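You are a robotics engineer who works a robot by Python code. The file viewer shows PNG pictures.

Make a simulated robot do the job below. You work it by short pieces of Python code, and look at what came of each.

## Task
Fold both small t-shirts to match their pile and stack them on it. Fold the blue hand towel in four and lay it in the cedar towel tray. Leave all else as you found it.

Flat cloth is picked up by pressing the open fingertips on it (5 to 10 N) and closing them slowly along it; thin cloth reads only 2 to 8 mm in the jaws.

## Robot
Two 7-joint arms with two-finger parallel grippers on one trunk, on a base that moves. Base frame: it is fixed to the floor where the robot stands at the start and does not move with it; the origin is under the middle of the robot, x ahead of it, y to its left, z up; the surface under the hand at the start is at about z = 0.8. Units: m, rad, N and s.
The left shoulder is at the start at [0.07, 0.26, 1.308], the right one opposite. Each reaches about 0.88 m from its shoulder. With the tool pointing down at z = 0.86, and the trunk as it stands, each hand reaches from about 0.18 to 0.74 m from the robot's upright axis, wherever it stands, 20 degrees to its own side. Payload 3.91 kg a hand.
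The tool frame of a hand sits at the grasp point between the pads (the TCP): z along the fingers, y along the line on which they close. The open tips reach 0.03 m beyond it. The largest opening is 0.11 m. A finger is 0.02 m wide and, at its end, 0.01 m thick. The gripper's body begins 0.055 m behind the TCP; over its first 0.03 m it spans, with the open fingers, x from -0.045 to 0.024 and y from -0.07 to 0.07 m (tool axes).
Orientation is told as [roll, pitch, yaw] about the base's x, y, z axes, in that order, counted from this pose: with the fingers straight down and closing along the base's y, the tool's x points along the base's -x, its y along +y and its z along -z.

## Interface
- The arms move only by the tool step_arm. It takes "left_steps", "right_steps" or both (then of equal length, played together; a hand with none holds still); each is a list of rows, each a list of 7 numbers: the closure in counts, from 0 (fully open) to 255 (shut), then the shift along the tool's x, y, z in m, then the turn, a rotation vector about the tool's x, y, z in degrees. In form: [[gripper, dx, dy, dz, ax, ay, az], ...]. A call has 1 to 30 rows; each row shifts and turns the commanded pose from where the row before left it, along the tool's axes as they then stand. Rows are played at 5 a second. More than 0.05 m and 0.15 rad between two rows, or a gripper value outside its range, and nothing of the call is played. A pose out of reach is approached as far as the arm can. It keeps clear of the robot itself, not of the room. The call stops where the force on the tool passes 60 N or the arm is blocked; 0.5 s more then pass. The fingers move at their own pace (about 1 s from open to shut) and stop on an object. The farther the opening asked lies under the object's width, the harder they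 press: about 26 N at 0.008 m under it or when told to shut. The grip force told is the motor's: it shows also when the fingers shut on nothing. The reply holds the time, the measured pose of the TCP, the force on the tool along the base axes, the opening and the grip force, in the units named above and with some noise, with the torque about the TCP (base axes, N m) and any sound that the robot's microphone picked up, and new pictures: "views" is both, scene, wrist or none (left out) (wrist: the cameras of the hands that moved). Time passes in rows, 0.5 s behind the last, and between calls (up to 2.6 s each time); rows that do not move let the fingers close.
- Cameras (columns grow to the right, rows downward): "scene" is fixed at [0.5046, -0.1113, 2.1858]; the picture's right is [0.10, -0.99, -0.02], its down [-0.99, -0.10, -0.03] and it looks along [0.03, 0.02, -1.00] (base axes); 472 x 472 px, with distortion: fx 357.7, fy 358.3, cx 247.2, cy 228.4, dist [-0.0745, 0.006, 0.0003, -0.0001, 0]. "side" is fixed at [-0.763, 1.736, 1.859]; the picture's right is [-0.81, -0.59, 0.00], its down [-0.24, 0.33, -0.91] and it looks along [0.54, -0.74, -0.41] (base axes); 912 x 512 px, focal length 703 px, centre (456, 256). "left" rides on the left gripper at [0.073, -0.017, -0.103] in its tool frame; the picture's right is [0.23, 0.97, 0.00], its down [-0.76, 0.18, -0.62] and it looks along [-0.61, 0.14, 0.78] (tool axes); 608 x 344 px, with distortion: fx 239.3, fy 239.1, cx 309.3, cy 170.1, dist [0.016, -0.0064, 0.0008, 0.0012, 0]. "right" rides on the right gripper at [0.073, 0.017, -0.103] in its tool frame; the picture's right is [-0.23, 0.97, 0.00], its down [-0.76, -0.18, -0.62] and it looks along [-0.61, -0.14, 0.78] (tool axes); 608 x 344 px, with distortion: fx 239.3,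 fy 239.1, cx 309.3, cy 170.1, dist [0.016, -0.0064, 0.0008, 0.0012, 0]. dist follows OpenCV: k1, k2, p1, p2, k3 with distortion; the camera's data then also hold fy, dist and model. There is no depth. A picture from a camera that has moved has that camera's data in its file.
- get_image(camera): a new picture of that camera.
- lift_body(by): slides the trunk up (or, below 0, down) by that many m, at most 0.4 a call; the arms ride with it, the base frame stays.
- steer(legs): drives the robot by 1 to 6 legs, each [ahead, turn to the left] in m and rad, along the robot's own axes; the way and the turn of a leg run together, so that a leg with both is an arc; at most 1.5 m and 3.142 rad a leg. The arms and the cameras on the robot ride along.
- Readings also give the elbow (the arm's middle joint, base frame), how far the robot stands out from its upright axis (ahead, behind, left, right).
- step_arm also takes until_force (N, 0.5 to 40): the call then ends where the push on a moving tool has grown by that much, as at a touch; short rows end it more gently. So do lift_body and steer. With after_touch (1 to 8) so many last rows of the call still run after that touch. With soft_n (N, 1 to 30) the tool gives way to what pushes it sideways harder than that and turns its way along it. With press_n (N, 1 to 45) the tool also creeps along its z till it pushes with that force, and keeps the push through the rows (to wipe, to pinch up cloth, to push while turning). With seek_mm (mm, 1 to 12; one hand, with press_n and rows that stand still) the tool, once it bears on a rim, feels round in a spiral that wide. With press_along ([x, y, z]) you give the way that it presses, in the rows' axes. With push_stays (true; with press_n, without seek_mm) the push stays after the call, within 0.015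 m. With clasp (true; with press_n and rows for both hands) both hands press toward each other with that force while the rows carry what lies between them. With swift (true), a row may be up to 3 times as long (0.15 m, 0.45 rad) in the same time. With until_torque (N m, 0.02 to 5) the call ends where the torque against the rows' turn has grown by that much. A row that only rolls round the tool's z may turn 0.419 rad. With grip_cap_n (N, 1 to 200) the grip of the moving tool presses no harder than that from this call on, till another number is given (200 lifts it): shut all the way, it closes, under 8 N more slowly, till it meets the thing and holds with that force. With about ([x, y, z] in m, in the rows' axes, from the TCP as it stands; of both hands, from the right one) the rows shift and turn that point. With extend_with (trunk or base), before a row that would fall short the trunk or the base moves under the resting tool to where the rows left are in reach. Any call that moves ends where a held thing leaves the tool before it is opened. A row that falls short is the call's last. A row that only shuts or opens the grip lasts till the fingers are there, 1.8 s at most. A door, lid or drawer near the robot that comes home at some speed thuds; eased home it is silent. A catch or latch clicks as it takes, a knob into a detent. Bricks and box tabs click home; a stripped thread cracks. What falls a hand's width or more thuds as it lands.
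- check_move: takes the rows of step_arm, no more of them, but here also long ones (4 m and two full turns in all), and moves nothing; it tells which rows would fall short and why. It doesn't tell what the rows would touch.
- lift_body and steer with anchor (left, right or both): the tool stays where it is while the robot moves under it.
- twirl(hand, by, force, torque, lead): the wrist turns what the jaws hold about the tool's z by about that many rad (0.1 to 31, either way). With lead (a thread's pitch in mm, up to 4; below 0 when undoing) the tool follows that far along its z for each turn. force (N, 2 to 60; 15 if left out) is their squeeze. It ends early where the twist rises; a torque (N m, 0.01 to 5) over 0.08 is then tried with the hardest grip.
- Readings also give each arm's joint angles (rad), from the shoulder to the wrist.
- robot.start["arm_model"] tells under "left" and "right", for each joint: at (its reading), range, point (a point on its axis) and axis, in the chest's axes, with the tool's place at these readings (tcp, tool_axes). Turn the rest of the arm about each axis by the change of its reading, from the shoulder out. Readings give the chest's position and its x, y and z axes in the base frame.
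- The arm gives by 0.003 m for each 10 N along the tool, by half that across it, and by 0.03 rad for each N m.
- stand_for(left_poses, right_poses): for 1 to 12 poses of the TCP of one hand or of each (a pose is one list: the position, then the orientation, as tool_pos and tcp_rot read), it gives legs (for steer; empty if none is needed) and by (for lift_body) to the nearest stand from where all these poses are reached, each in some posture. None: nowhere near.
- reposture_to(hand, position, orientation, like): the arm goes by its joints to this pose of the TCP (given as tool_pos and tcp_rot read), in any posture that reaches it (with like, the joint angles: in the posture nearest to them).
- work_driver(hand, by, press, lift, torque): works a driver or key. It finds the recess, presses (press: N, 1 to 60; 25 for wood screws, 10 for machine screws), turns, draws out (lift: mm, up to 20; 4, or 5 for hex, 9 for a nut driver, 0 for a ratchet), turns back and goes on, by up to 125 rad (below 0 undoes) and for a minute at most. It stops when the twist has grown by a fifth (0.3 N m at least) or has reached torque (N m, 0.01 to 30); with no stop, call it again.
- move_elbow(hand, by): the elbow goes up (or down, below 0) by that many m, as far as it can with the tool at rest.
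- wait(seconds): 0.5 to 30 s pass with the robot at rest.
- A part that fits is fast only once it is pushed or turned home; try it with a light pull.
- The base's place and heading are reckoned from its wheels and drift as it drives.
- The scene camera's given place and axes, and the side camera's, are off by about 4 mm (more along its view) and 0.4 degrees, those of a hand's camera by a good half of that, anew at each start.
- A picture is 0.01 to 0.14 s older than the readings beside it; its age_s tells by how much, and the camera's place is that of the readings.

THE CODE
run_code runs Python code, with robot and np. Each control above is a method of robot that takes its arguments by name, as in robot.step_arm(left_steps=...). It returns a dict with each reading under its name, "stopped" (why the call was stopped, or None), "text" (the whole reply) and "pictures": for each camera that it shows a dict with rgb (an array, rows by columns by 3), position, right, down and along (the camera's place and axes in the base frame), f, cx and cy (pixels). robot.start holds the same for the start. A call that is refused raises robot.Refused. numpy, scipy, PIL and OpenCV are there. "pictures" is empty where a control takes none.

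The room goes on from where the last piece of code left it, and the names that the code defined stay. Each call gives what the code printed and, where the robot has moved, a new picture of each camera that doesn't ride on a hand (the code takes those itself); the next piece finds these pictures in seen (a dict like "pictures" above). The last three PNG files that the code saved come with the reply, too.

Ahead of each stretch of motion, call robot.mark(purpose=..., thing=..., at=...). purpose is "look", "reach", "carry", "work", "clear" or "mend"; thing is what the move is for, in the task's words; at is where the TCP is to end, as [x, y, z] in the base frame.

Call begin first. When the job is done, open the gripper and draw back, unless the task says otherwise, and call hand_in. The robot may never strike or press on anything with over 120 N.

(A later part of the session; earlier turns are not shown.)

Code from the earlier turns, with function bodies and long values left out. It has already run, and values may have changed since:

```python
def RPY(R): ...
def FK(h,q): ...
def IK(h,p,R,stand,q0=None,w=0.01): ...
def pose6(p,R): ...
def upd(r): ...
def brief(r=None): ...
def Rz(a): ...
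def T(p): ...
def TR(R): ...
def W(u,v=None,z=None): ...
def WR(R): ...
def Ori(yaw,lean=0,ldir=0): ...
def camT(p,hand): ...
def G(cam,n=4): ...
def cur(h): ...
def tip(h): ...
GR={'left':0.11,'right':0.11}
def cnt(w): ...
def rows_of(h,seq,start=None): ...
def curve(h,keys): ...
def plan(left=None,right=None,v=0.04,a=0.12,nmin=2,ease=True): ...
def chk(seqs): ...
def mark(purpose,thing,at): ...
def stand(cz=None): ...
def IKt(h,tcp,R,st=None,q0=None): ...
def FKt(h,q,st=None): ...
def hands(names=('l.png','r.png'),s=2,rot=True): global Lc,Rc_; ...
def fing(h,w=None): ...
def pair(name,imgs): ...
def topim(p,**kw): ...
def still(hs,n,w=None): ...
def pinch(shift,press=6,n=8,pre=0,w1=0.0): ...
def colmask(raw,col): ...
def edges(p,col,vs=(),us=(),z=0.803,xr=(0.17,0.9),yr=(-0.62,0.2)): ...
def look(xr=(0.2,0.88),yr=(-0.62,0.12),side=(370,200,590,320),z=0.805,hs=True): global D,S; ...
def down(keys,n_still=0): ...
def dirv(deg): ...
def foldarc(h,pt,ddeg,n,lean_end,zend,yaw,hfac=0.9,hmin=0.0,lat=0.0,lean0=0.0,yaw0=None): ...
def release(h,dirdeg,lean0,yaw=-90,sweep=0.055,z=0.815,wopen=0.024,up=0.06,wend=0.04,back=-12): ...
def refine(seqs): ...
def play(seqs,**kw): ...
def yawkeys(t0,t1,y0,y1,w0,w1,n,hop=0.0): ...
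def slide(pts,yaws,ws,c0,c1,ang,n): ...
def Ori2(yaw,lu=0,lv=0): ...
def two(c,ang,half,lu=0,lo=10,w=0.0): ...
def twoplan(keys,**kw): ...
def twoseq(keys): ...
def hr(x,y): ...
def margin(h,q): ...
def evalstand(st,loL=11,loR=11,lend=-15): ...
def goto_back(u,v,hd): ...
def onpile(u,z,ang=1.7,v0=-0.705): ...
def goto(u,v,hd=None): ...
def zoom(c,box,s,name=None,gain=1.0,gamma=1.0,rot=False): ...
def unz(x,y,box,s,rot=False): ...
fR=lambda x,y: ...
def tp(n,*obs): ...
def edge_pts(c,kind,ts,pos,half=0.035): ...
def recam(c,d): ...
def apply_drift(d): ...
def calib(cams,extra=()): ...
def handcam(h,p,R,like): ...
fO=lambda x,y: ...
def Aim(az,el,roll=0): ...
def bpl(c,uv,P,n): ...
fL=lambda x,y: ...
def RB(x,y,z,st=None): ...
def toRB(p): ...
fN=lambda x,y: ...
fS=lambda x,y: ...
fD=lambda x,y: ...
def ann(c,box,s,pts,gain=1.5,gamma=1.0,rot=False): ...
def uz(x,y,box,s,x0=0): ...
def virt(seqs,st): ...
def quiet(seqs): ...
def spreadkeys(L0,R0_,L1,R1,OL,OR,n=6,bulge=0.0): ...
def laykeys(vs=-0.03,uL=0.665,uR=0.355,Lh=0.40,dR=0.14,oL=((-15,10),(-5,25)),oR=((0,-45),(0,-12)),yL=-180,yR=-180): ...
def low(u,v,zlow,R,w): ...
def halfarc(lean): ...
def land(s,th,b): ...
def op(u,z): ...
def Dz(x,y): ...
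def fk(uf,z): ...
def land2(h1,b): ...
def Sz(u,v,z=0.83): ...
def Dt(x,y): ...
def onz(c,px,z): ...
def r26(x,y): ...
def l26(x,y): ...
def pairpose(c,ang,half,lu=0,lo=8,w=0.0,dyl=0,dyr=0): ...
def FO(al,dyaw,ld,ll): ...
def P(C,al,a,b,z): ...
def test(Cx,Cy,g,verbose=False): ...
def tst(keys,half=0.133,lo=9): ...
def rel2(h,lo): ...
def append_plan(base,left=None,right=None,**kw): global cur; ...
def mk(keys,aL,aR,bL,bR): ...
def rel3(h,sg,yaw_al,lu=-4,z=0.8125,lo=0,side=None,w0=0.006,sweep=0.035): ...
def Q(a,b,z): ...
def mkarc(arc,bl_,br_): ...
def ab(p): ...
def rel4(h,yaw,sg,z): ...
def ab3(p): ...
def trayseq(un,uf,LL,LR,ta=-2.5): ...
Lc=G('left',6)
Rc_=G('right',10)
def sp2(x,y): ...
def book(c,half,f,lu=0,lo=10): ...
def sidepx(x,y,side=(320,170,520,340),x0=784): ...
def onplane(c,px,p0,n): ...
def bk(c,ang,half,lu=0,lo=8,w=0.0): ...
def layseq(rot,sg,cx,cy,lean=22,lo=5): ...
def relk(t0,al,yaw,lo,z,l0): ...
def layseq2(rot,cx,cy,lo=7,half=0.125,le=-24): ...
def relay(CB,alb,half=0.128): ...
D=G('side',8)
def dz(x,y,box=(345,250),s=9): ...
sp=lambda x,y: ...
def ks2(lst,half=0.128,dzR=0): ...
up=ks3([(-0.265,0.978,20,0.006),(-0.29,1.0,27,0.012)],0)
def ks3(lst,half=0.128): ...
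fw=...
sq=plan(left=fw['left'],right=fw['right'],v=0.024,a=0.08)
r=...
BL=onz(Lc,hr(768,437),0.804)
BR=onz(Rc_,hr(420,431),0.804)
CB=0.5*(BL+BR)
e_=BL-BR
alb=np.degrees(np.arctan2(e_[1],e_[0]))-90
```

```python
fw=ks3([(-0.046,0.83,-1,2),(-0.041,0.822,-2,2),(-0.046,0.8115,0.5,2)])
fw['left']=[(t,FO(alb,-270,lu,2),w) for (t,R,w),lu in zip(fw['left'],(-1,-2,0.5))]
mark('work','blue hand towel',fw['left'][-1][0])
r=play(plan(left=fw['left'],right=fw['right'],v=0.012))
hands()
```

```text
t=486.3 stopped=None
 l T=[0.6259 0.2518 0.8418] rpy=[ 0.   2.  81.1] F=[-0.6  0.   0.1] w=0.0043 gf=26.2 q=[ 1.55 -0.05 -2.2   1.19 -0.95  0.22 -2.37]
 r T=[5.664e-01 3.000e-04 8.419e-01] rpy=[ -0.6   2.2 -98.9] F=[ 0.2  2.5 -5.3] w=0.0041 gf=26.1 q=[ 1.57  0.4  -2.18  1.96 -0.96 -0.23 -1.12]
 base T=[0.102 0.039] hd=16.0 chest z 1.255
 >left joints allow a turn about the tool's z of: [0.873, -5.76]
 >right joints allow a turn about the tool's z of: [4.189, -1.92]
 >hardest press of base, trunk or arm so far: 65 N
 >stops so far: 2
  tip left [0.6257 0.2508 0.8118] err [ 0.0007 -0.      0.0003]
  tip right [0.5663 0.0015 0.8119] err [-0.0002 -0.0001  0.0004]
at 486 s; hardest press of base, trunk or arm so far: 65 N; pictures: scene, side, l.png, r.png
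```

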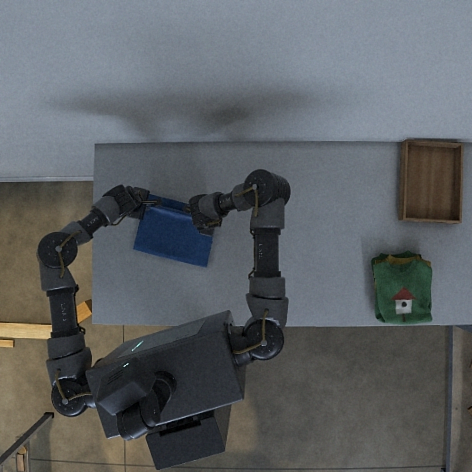

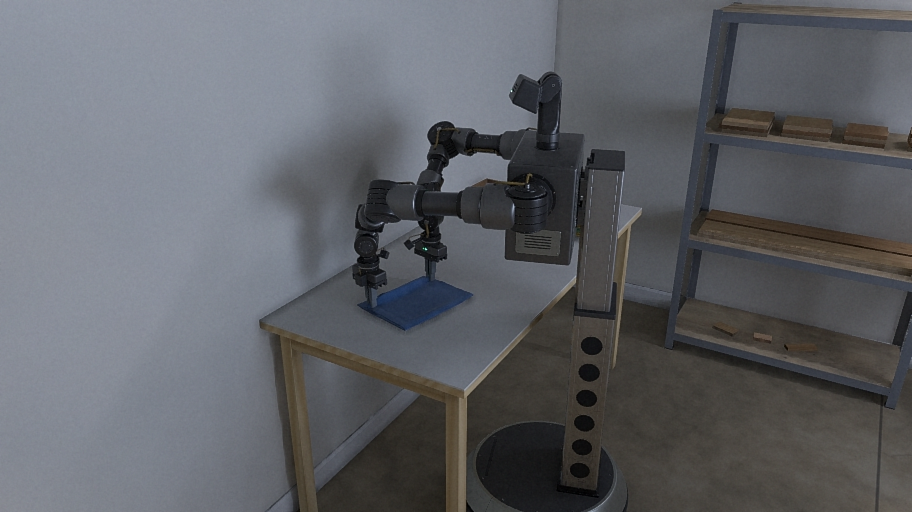

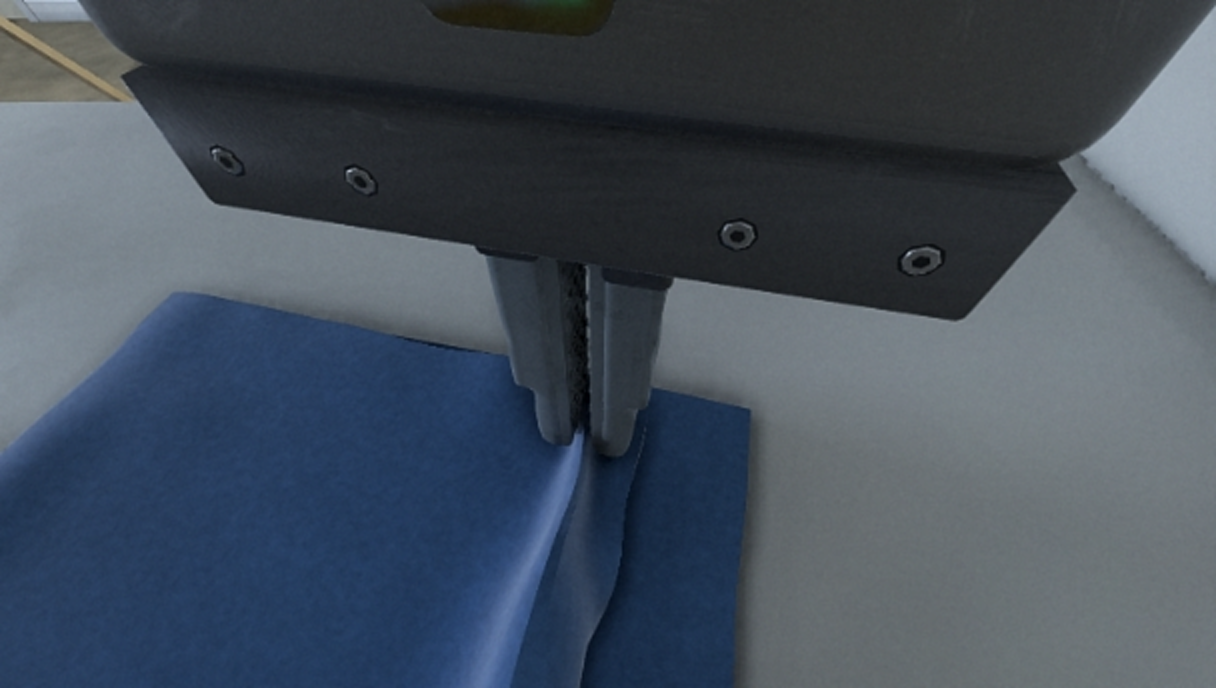

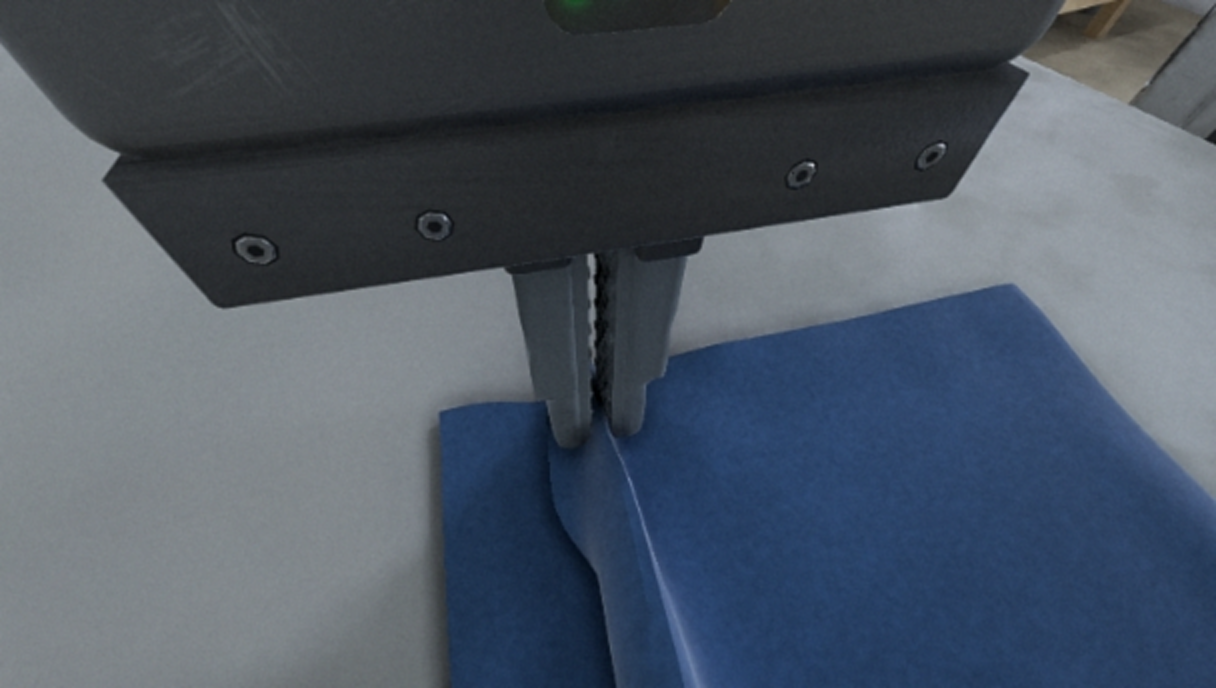

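```python
GR['left']=0.004; GR['right']=0.004
r=pinch({'left':dirv(alb)*0.0165,'right':dirv(alb)*0.0165},press=2,n=7,pre=3,w1=0.037)
look(xr=(0.3,0.8),yr=(-0.1,0.4),side=(340,220,500,350))
```

```text
t=490.2 stopped=None
 l T=[0.6407 0.247  0.8393] rpy=[ 0.4  2.1 81.1] F=[-0.9  0.2  1.2] w=0.0373 gf=0.0 q=[ 1.53 -0.1  -2.22  1.06 -0.95  0.3  -2.41]
 r T=[ 0.5808 -0.0026  0.836 ] rpy=[ -0.6   2.4 -98.5] F=[-2.2  2.4  2.9] w=0.0373 gf=0.0 q=[ 1.56  0.42 -2.18  1.9  -0.94 -0.21 -1.19]
 base T=[0.102 0.039] hd=16.0 chest z 1.256
 >left joints allow a turn about the tool's z of: [0.873, -5.76]
 >right joints allow a turn about the tool's z of: [4.189, -1.92]
 >hardest press of base, trunk or arm so far: 65 N
 >stops so far: 2
[array([0.6403, 0.246 , 0.8093]), array([ 0.5808, -0.0013,  0.806 ])]
at 490 s; hardest press of base, trunk or arm so far: 65 N; pictures: scene, side, a.png, l.png, r.png
```

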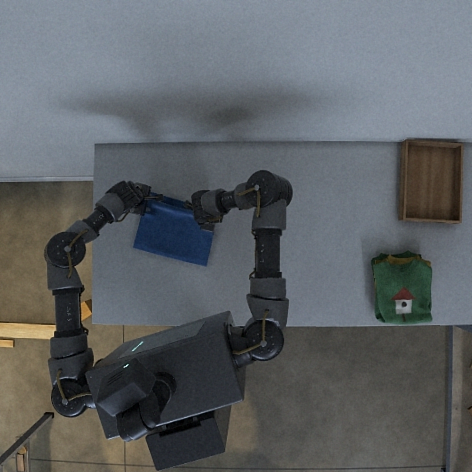

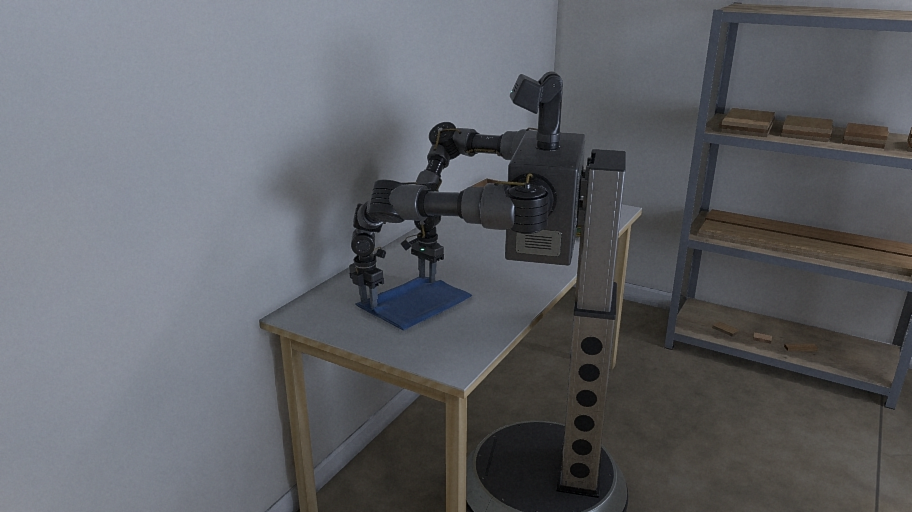

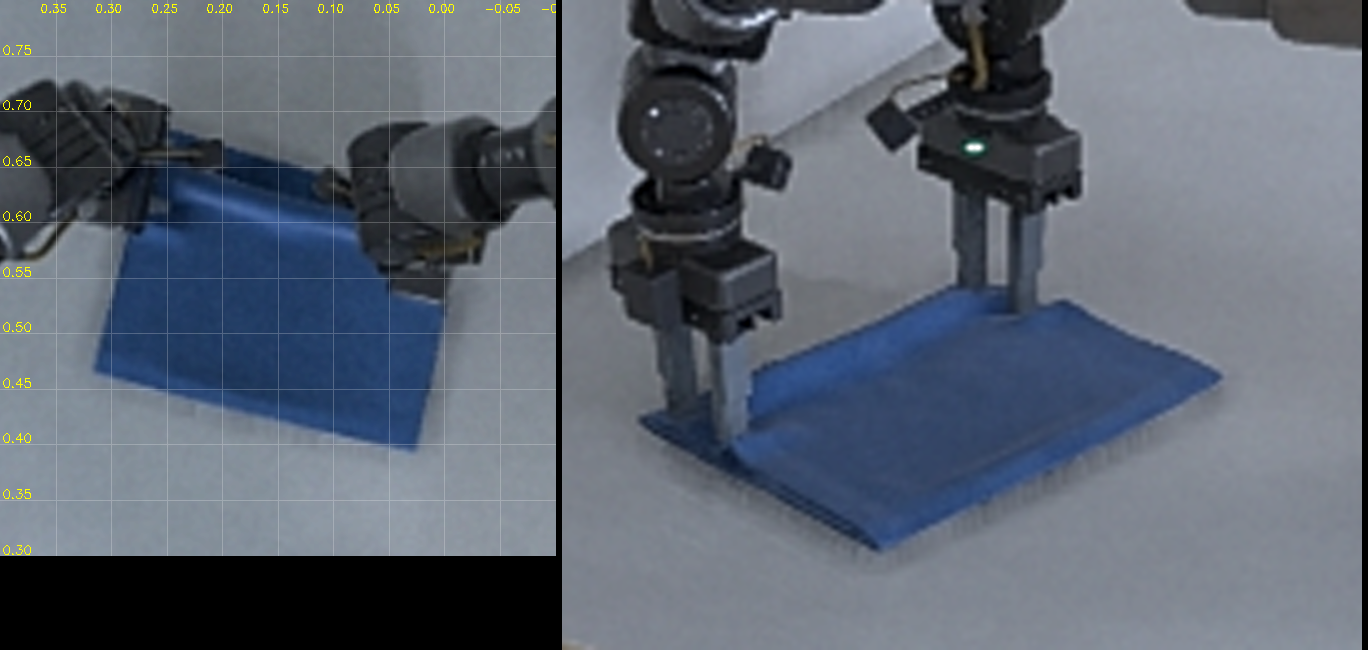

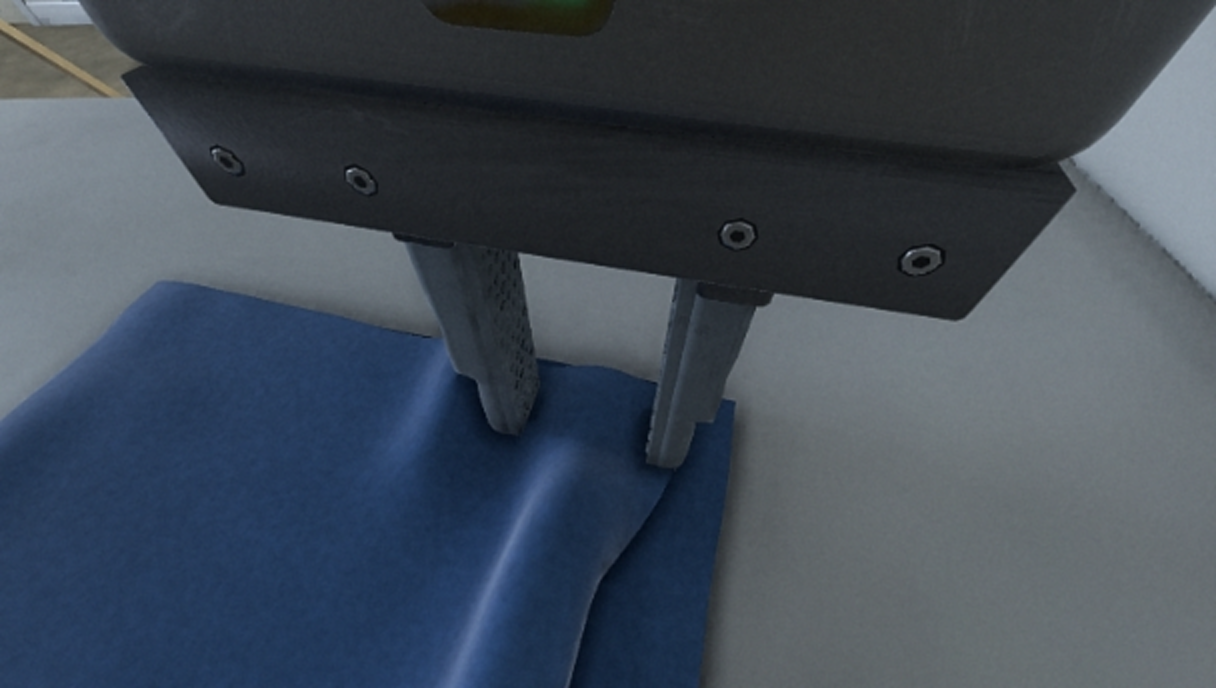

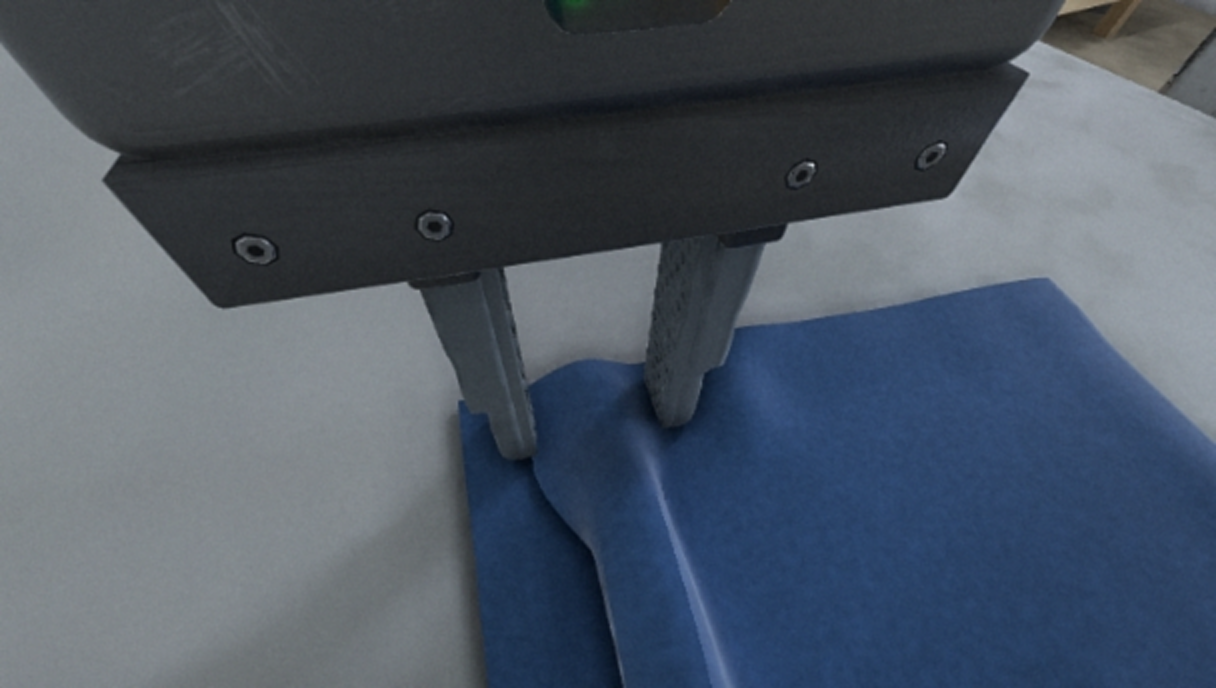

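```python
BL=onz(Lc,hr(735,402),0.804); BR=onz(Rc_,hr(458,402),0.804); print(BL,BR,np.linalg.norm(BL-BR))
CB=0.5*(BL+BR); CB[2]=0; e_=BL-BR; alb=np.degrees(np.arctan2(e_[1],e_[0]))-90; print(CB,alb)
def abz(p): return np.round([(p-CB)@dirv(alb),(p-CB)@dirv(alb+90),p[2]],4)
for nm,c,q,z in (('edgeL',Lc,(572,680),0.81),('topL',Lc,(470,680),0.825),('edgeR',Rc_,(620,680),0.81),('topR',Rc_,(705,680),0.825)):
    print(nm,abz(onz(c,hr(*q),z)))
tl,tr=tip('left'),tip('right')
L=[(tl+[0,0,0.035],FO(alb,-270,0,4),0.037),(P(CB,alb,-0.06,0.17,0.875),FO(alb,-255,0,8),0.04),(P(CB,alb,-0.08,0.215,0.89),FO(alb,-235,0,10),0.045)]
R=[(tr+[0,0,0.035],FO(alb,-90,0,-3),0.04),(P(CB,alb,-0.04,-0.07,0.86),FO(alb,-90,0,-4),0.044),(P(CB,alb,-0.045,-0.005,0.85),FO(alb,-90,0,-5),0.044)]
sq=plan(left=L,right=R,v=0.035)
r=chk(sq)
if r['text'].startswith('every'):
    mark('mend','blue hand towel',R[-1][0])
    r=play(sq)
    look(xr=(0.3,0.8),yr=(-0.1,0.4),side=(340,220,500,350))
```

```text
[0.68567793 0.25721783 0.804     ] [ 0.61712462 -0.02845382  0.804     ] 0.293781979559724
[0.65140127 0.114382   0.        ] -13.494237458239795
edgeL [-0.0331  0.0603  0.81  ]
topL [-0.0526  0.0553  0.825 ]
edgeR [-0.0332 -0.0631  0.81  ]
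topR [-0.0489 -0.0592  0.825 ]
8 rows; check: every row is in reach
t=492.3 stopped=None
 l T=[0.6264 0.3473 0.9187] rpy=[  5.6   8.1 116.5] F=[-0.6 -0.1  0.1] w=0.0439 gf=0.0 q=[ 1.63  0.24 -2.03  1.26 -1.07  0.33 -2.  ]
 r T=[0.6086 0.1175 0.8758] rpy=[ -0.1   4.8 -99.5] F=[ 0.4  2.4 -5.4] w=0.0427 gf=0.0 q=[ 1.6   0.17 -2.09  1.65 -0.98 -0.04 -1.13]
 base T=[0.102 0.039] hd=16.0 chest z 1.259
 >left joints allow a turn about the tool's z of: [1.222, -5.236]
 >right joints allow a turn about the tool's z of: [4.189, -2.094]
 >hardest press of base, trunk or arm so far: 65 N
 >stops so far: 2
  tip left [0.6252 0.3423 0.8891] err [ 0.0014  0.0002 -0.0009]
  tip right [0.6091 0.12   0.8459] err [ 0.0027 -0.     -0.0041]
at 492 s; hardest press of base, trunk or arm so far: 65 N; pictures: scene, side, a.png, l.png, r.png
```

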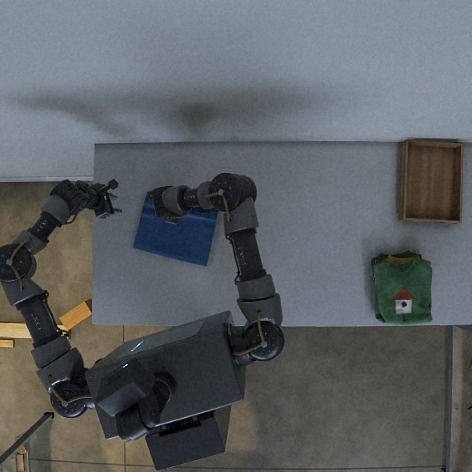

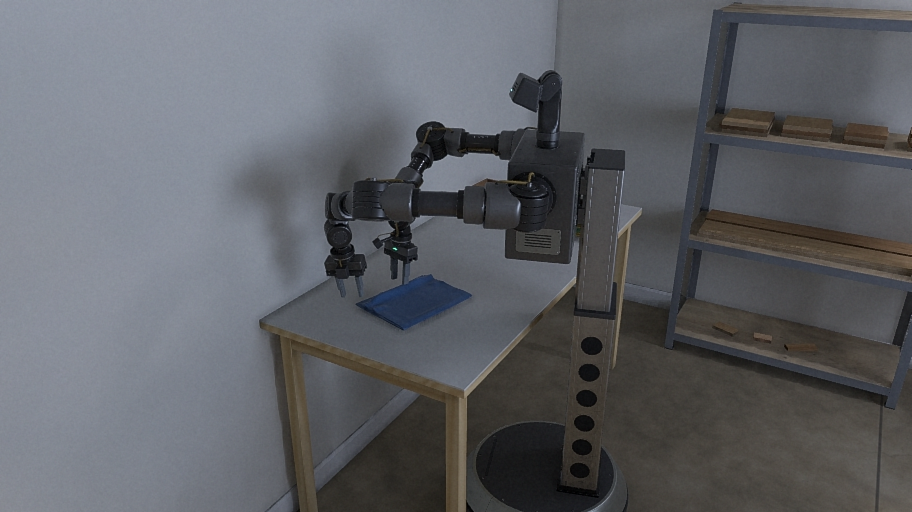

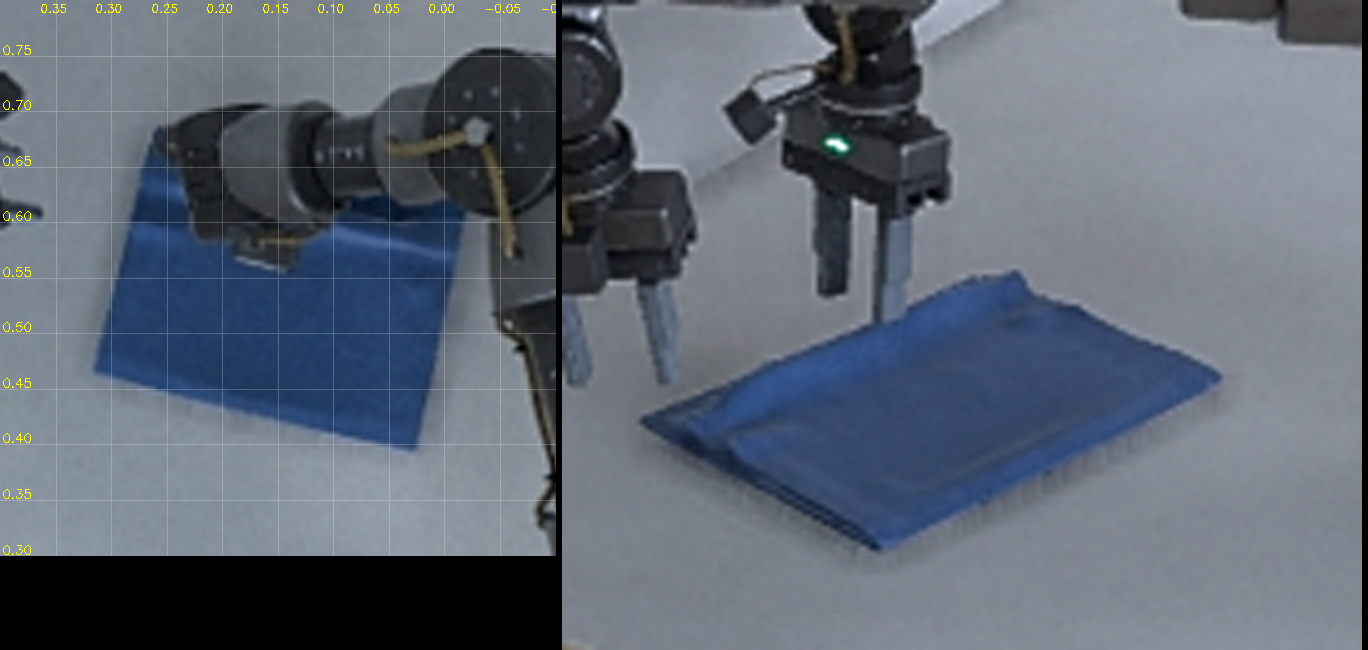

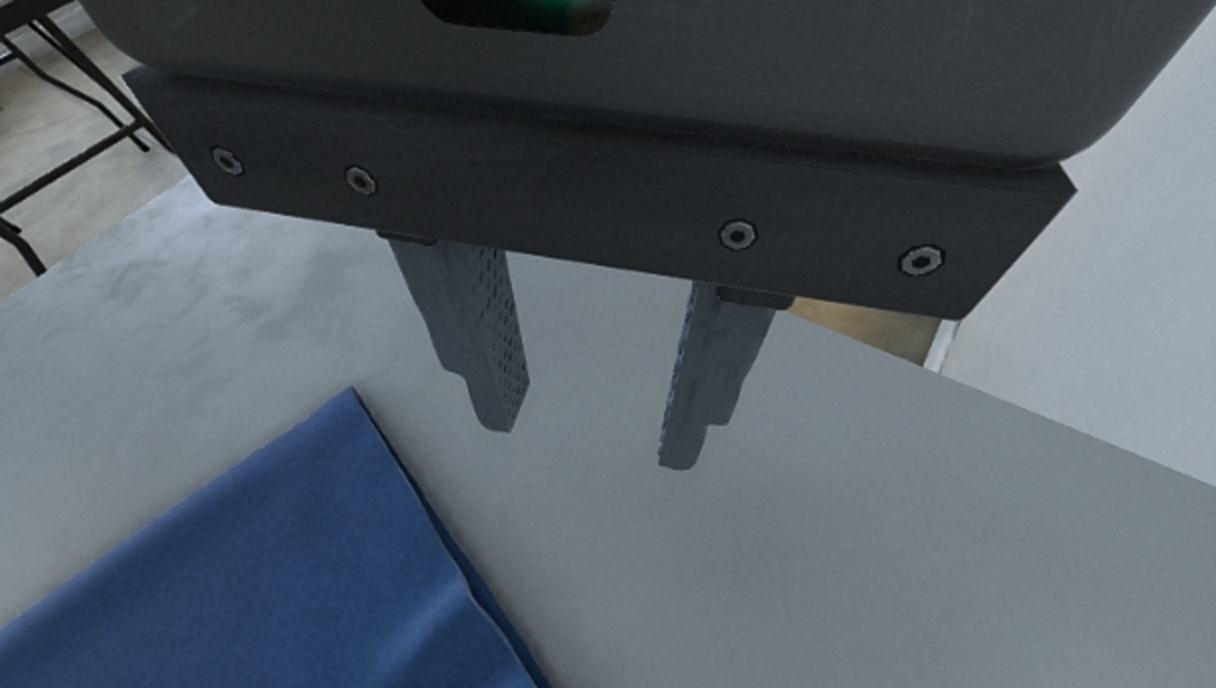

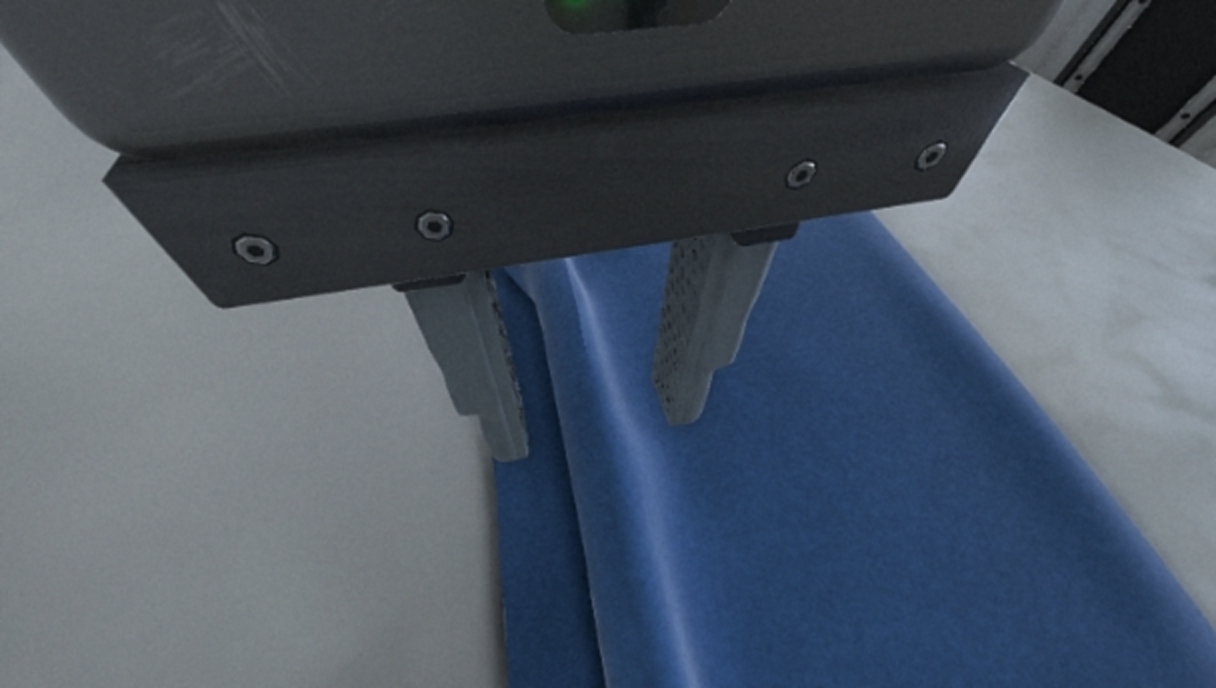

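```python
for nm,c,q,z in (('edge',Rc_,(578,520),0.81),('top',Rc_,(625,520),0.826),('base',Rc_,(690,520),0.81),('bedge',Rc_,(500,520),0.804)):
    print(nm,abz(onz(c,hr(*q),z)))
R0_=FO(alb,-90,0,-3); p0=P(CB,alb,-0.047,-0.005,0.8145)
R=[(p0+[0,0,0.016],R0_,0.042),(p0+[0,0,0.004],R0_,0.04),(p0,R0_,0.032),(p0,R0_,0.018),(p0,R0_,0.005),(p0,R0_,0.005),(p0,R0_,0.005),
   (P(CB,alb,-0.048,-0.005,0.825),FO(alb,-90,-3,-3),0.005),(P(CB,alb,-0.049,-0.005,0.842),FO(alb,-90,-8,-3),0.005),(P(CB,alb,-0.05,-0.005,0.855),FO(alb,-90,-12,-3),0.005)]
sq={'right':R}; r=chk(sq)
if r['text'].startswith('every'):
    r=play(sq)
    look(xr=(0.3,0.8),yr=(-0.1,0.4),side=(340,220,500,350))
```

```text
edge [-0.0327  0.0144  0.81  ]
top [-0.0467  0.0218  0.826 ]
base [-0.0713  0.0235  0.81  ]
bedge [-0.0053  0.0065  0.804 ]
10 rows; check: every row is in reach
t=495.8 stopped=None
 l T=[0.6262 0.3474 0.9187] rpy=[  5.5   8.1 116.4] F=[-1.   0.2  0.3] w=0.0439 gf=0.0 q=[ 1.63  0.24 -2.03  1.26 -1.07  0.33 -2.  ]
 r T=[0.5952 0.1206 0.8844] rpy=[ 12.3   3.  -98.6] F=[ 0.2  2.7 -5.7] w=0.0067 gf=4.8 q=[ 1.64  0.06 -2.11  1.75 -1.12 -0.23 -0.92]
 base T=[0.102 0.039] hd=16.0 chest z 1.259
 >right joints allow a turn about the tool's z of: [4.014, -2.269]
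 >hardest press of base, trunk or arm so far: 65 N
 >stops so far: 2
  tip right [0.6018 0.1206 0.8551] err [ 0.0001 -0.0006  0.0001]
at 496 s; hardest press of base, trunk or arm so far: 65 N; pictures: scene, side, a.png, l.png, r.png
```

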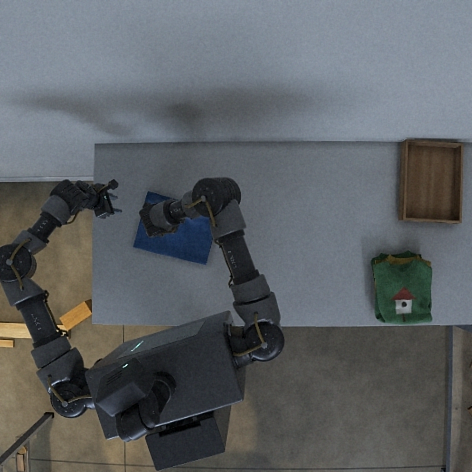

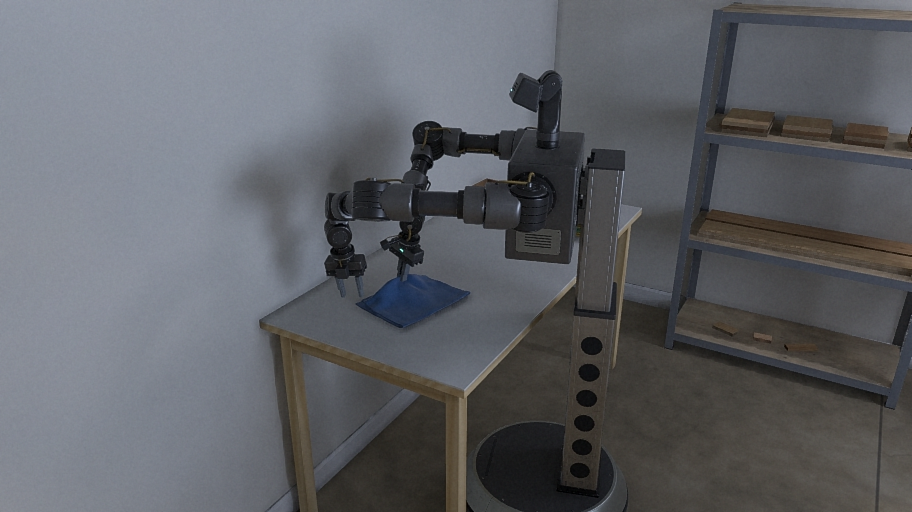

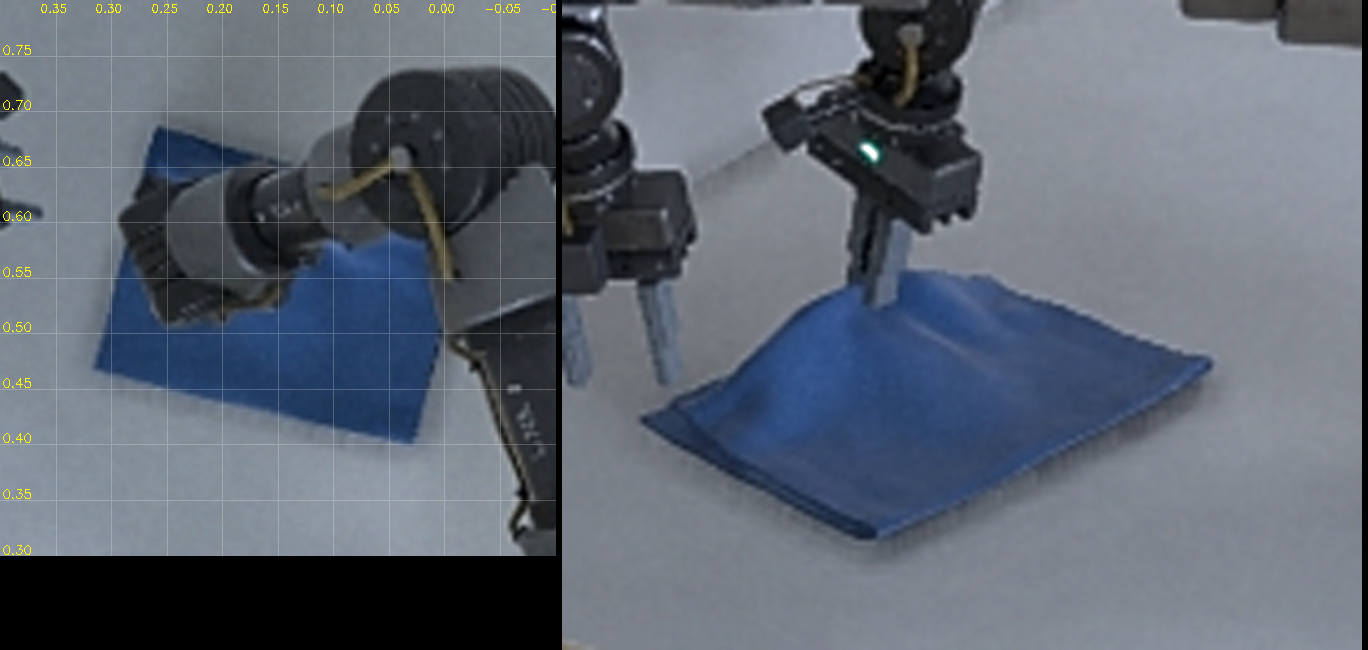

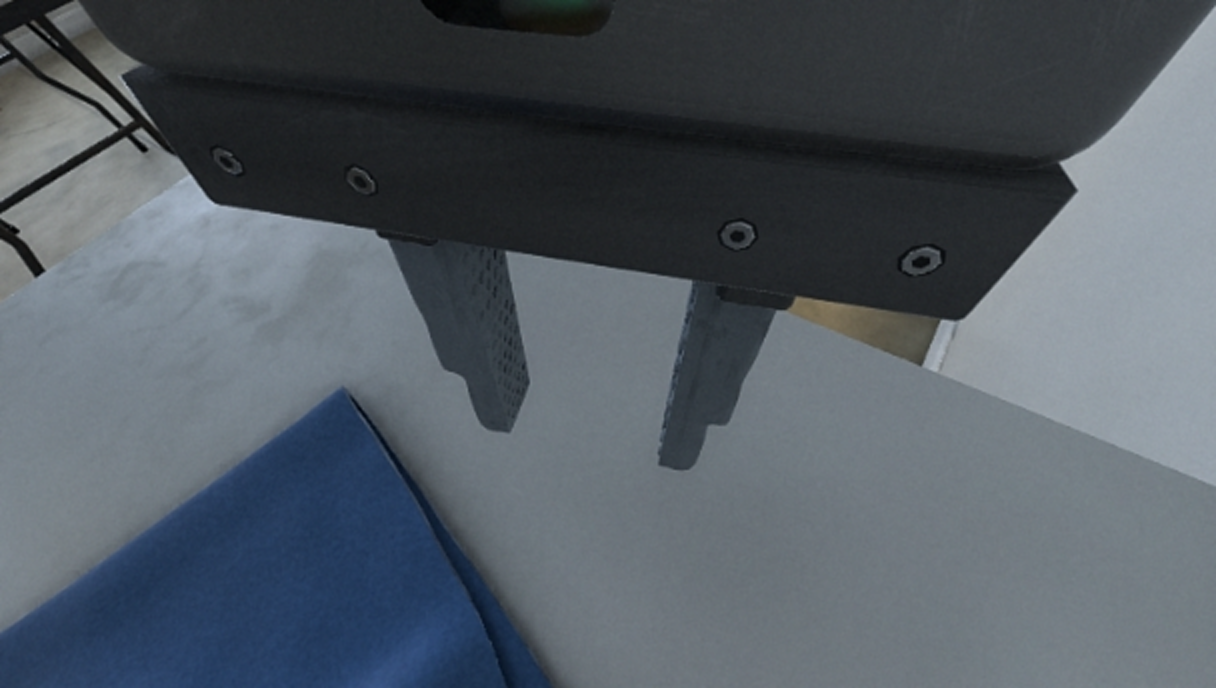

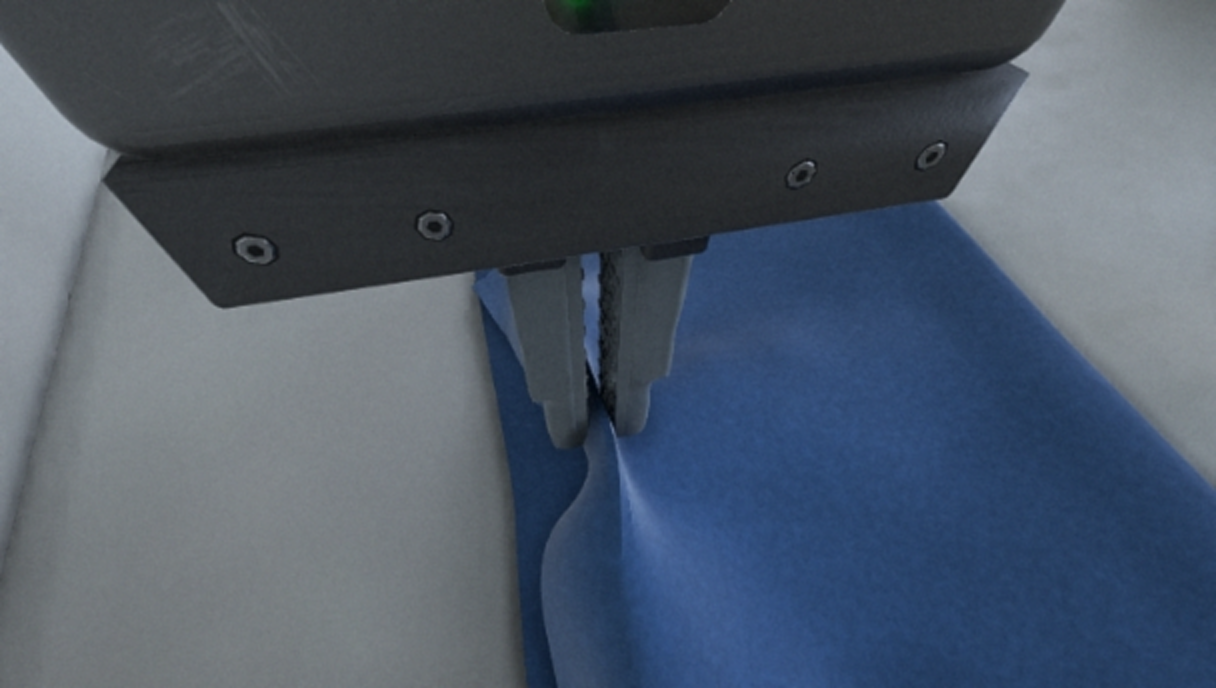

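```python
Rr=FO(alb,-90,-12,-3); y_=Rr[:,1]*np.sign(Rr[:,1]@dirv(alb)); t0=tip('right')
R=[(t0+y_*0.004,Rr,0.05),(t0+y_*0.014,Rr,0.05),(t0+y_*0.02+[0,0,0.006],Rr,0.05),(t0+y_*0.018+[0,0,0.022],FO(alb,-90,-8,-4),0.05),(t0+y_*0.005+[0,-0.02,0.04],FO(alb,-94,-4,-5),0.05)]
mark('clear','blue hand towel',R[-1][0])
r=play({'right':R})
look(xr=(0.3,0.8),yr=(-0.1,0.4),side=(340,220,500,350))
```

```text
t=498.1 stopped=None
 l T=[0.6263 0.3475 0.9186] rpy=[  5.5   8.1 116.4] F=[-1.   0.   0.2] w=0.0439 gf=0.0 q=[ 1.63  0.24 -2.03  1.25 -1.07  0.33 -2.  ]
 r T=[0.604  0.0966 0.9258] rpy=[   3.5    5.5 -102.8] F=[ 0.2  2.6 -5.3] w=0.0504 gf=0.0 q=[ 1.71  0.22 -2.05  1.83 -1.06 -0.09 -0.96]
 base T=[0.102 0.039] hd=16.0 chest z 1.259
 >right joints allow a turn about the tool's z of: [4.014, -2.094]
 >hardest press of base, trunk or arm so far: 65 N
 >stops so far: 2
  tip right [0.6066 0.0988 0.896 ] err [ 0.0001 -0.0006 -0.0002]
at 498 s; hardest press of base, trunk or arm so far: 65 N; pictures: scene, side, a.png, l.png, r.png
```

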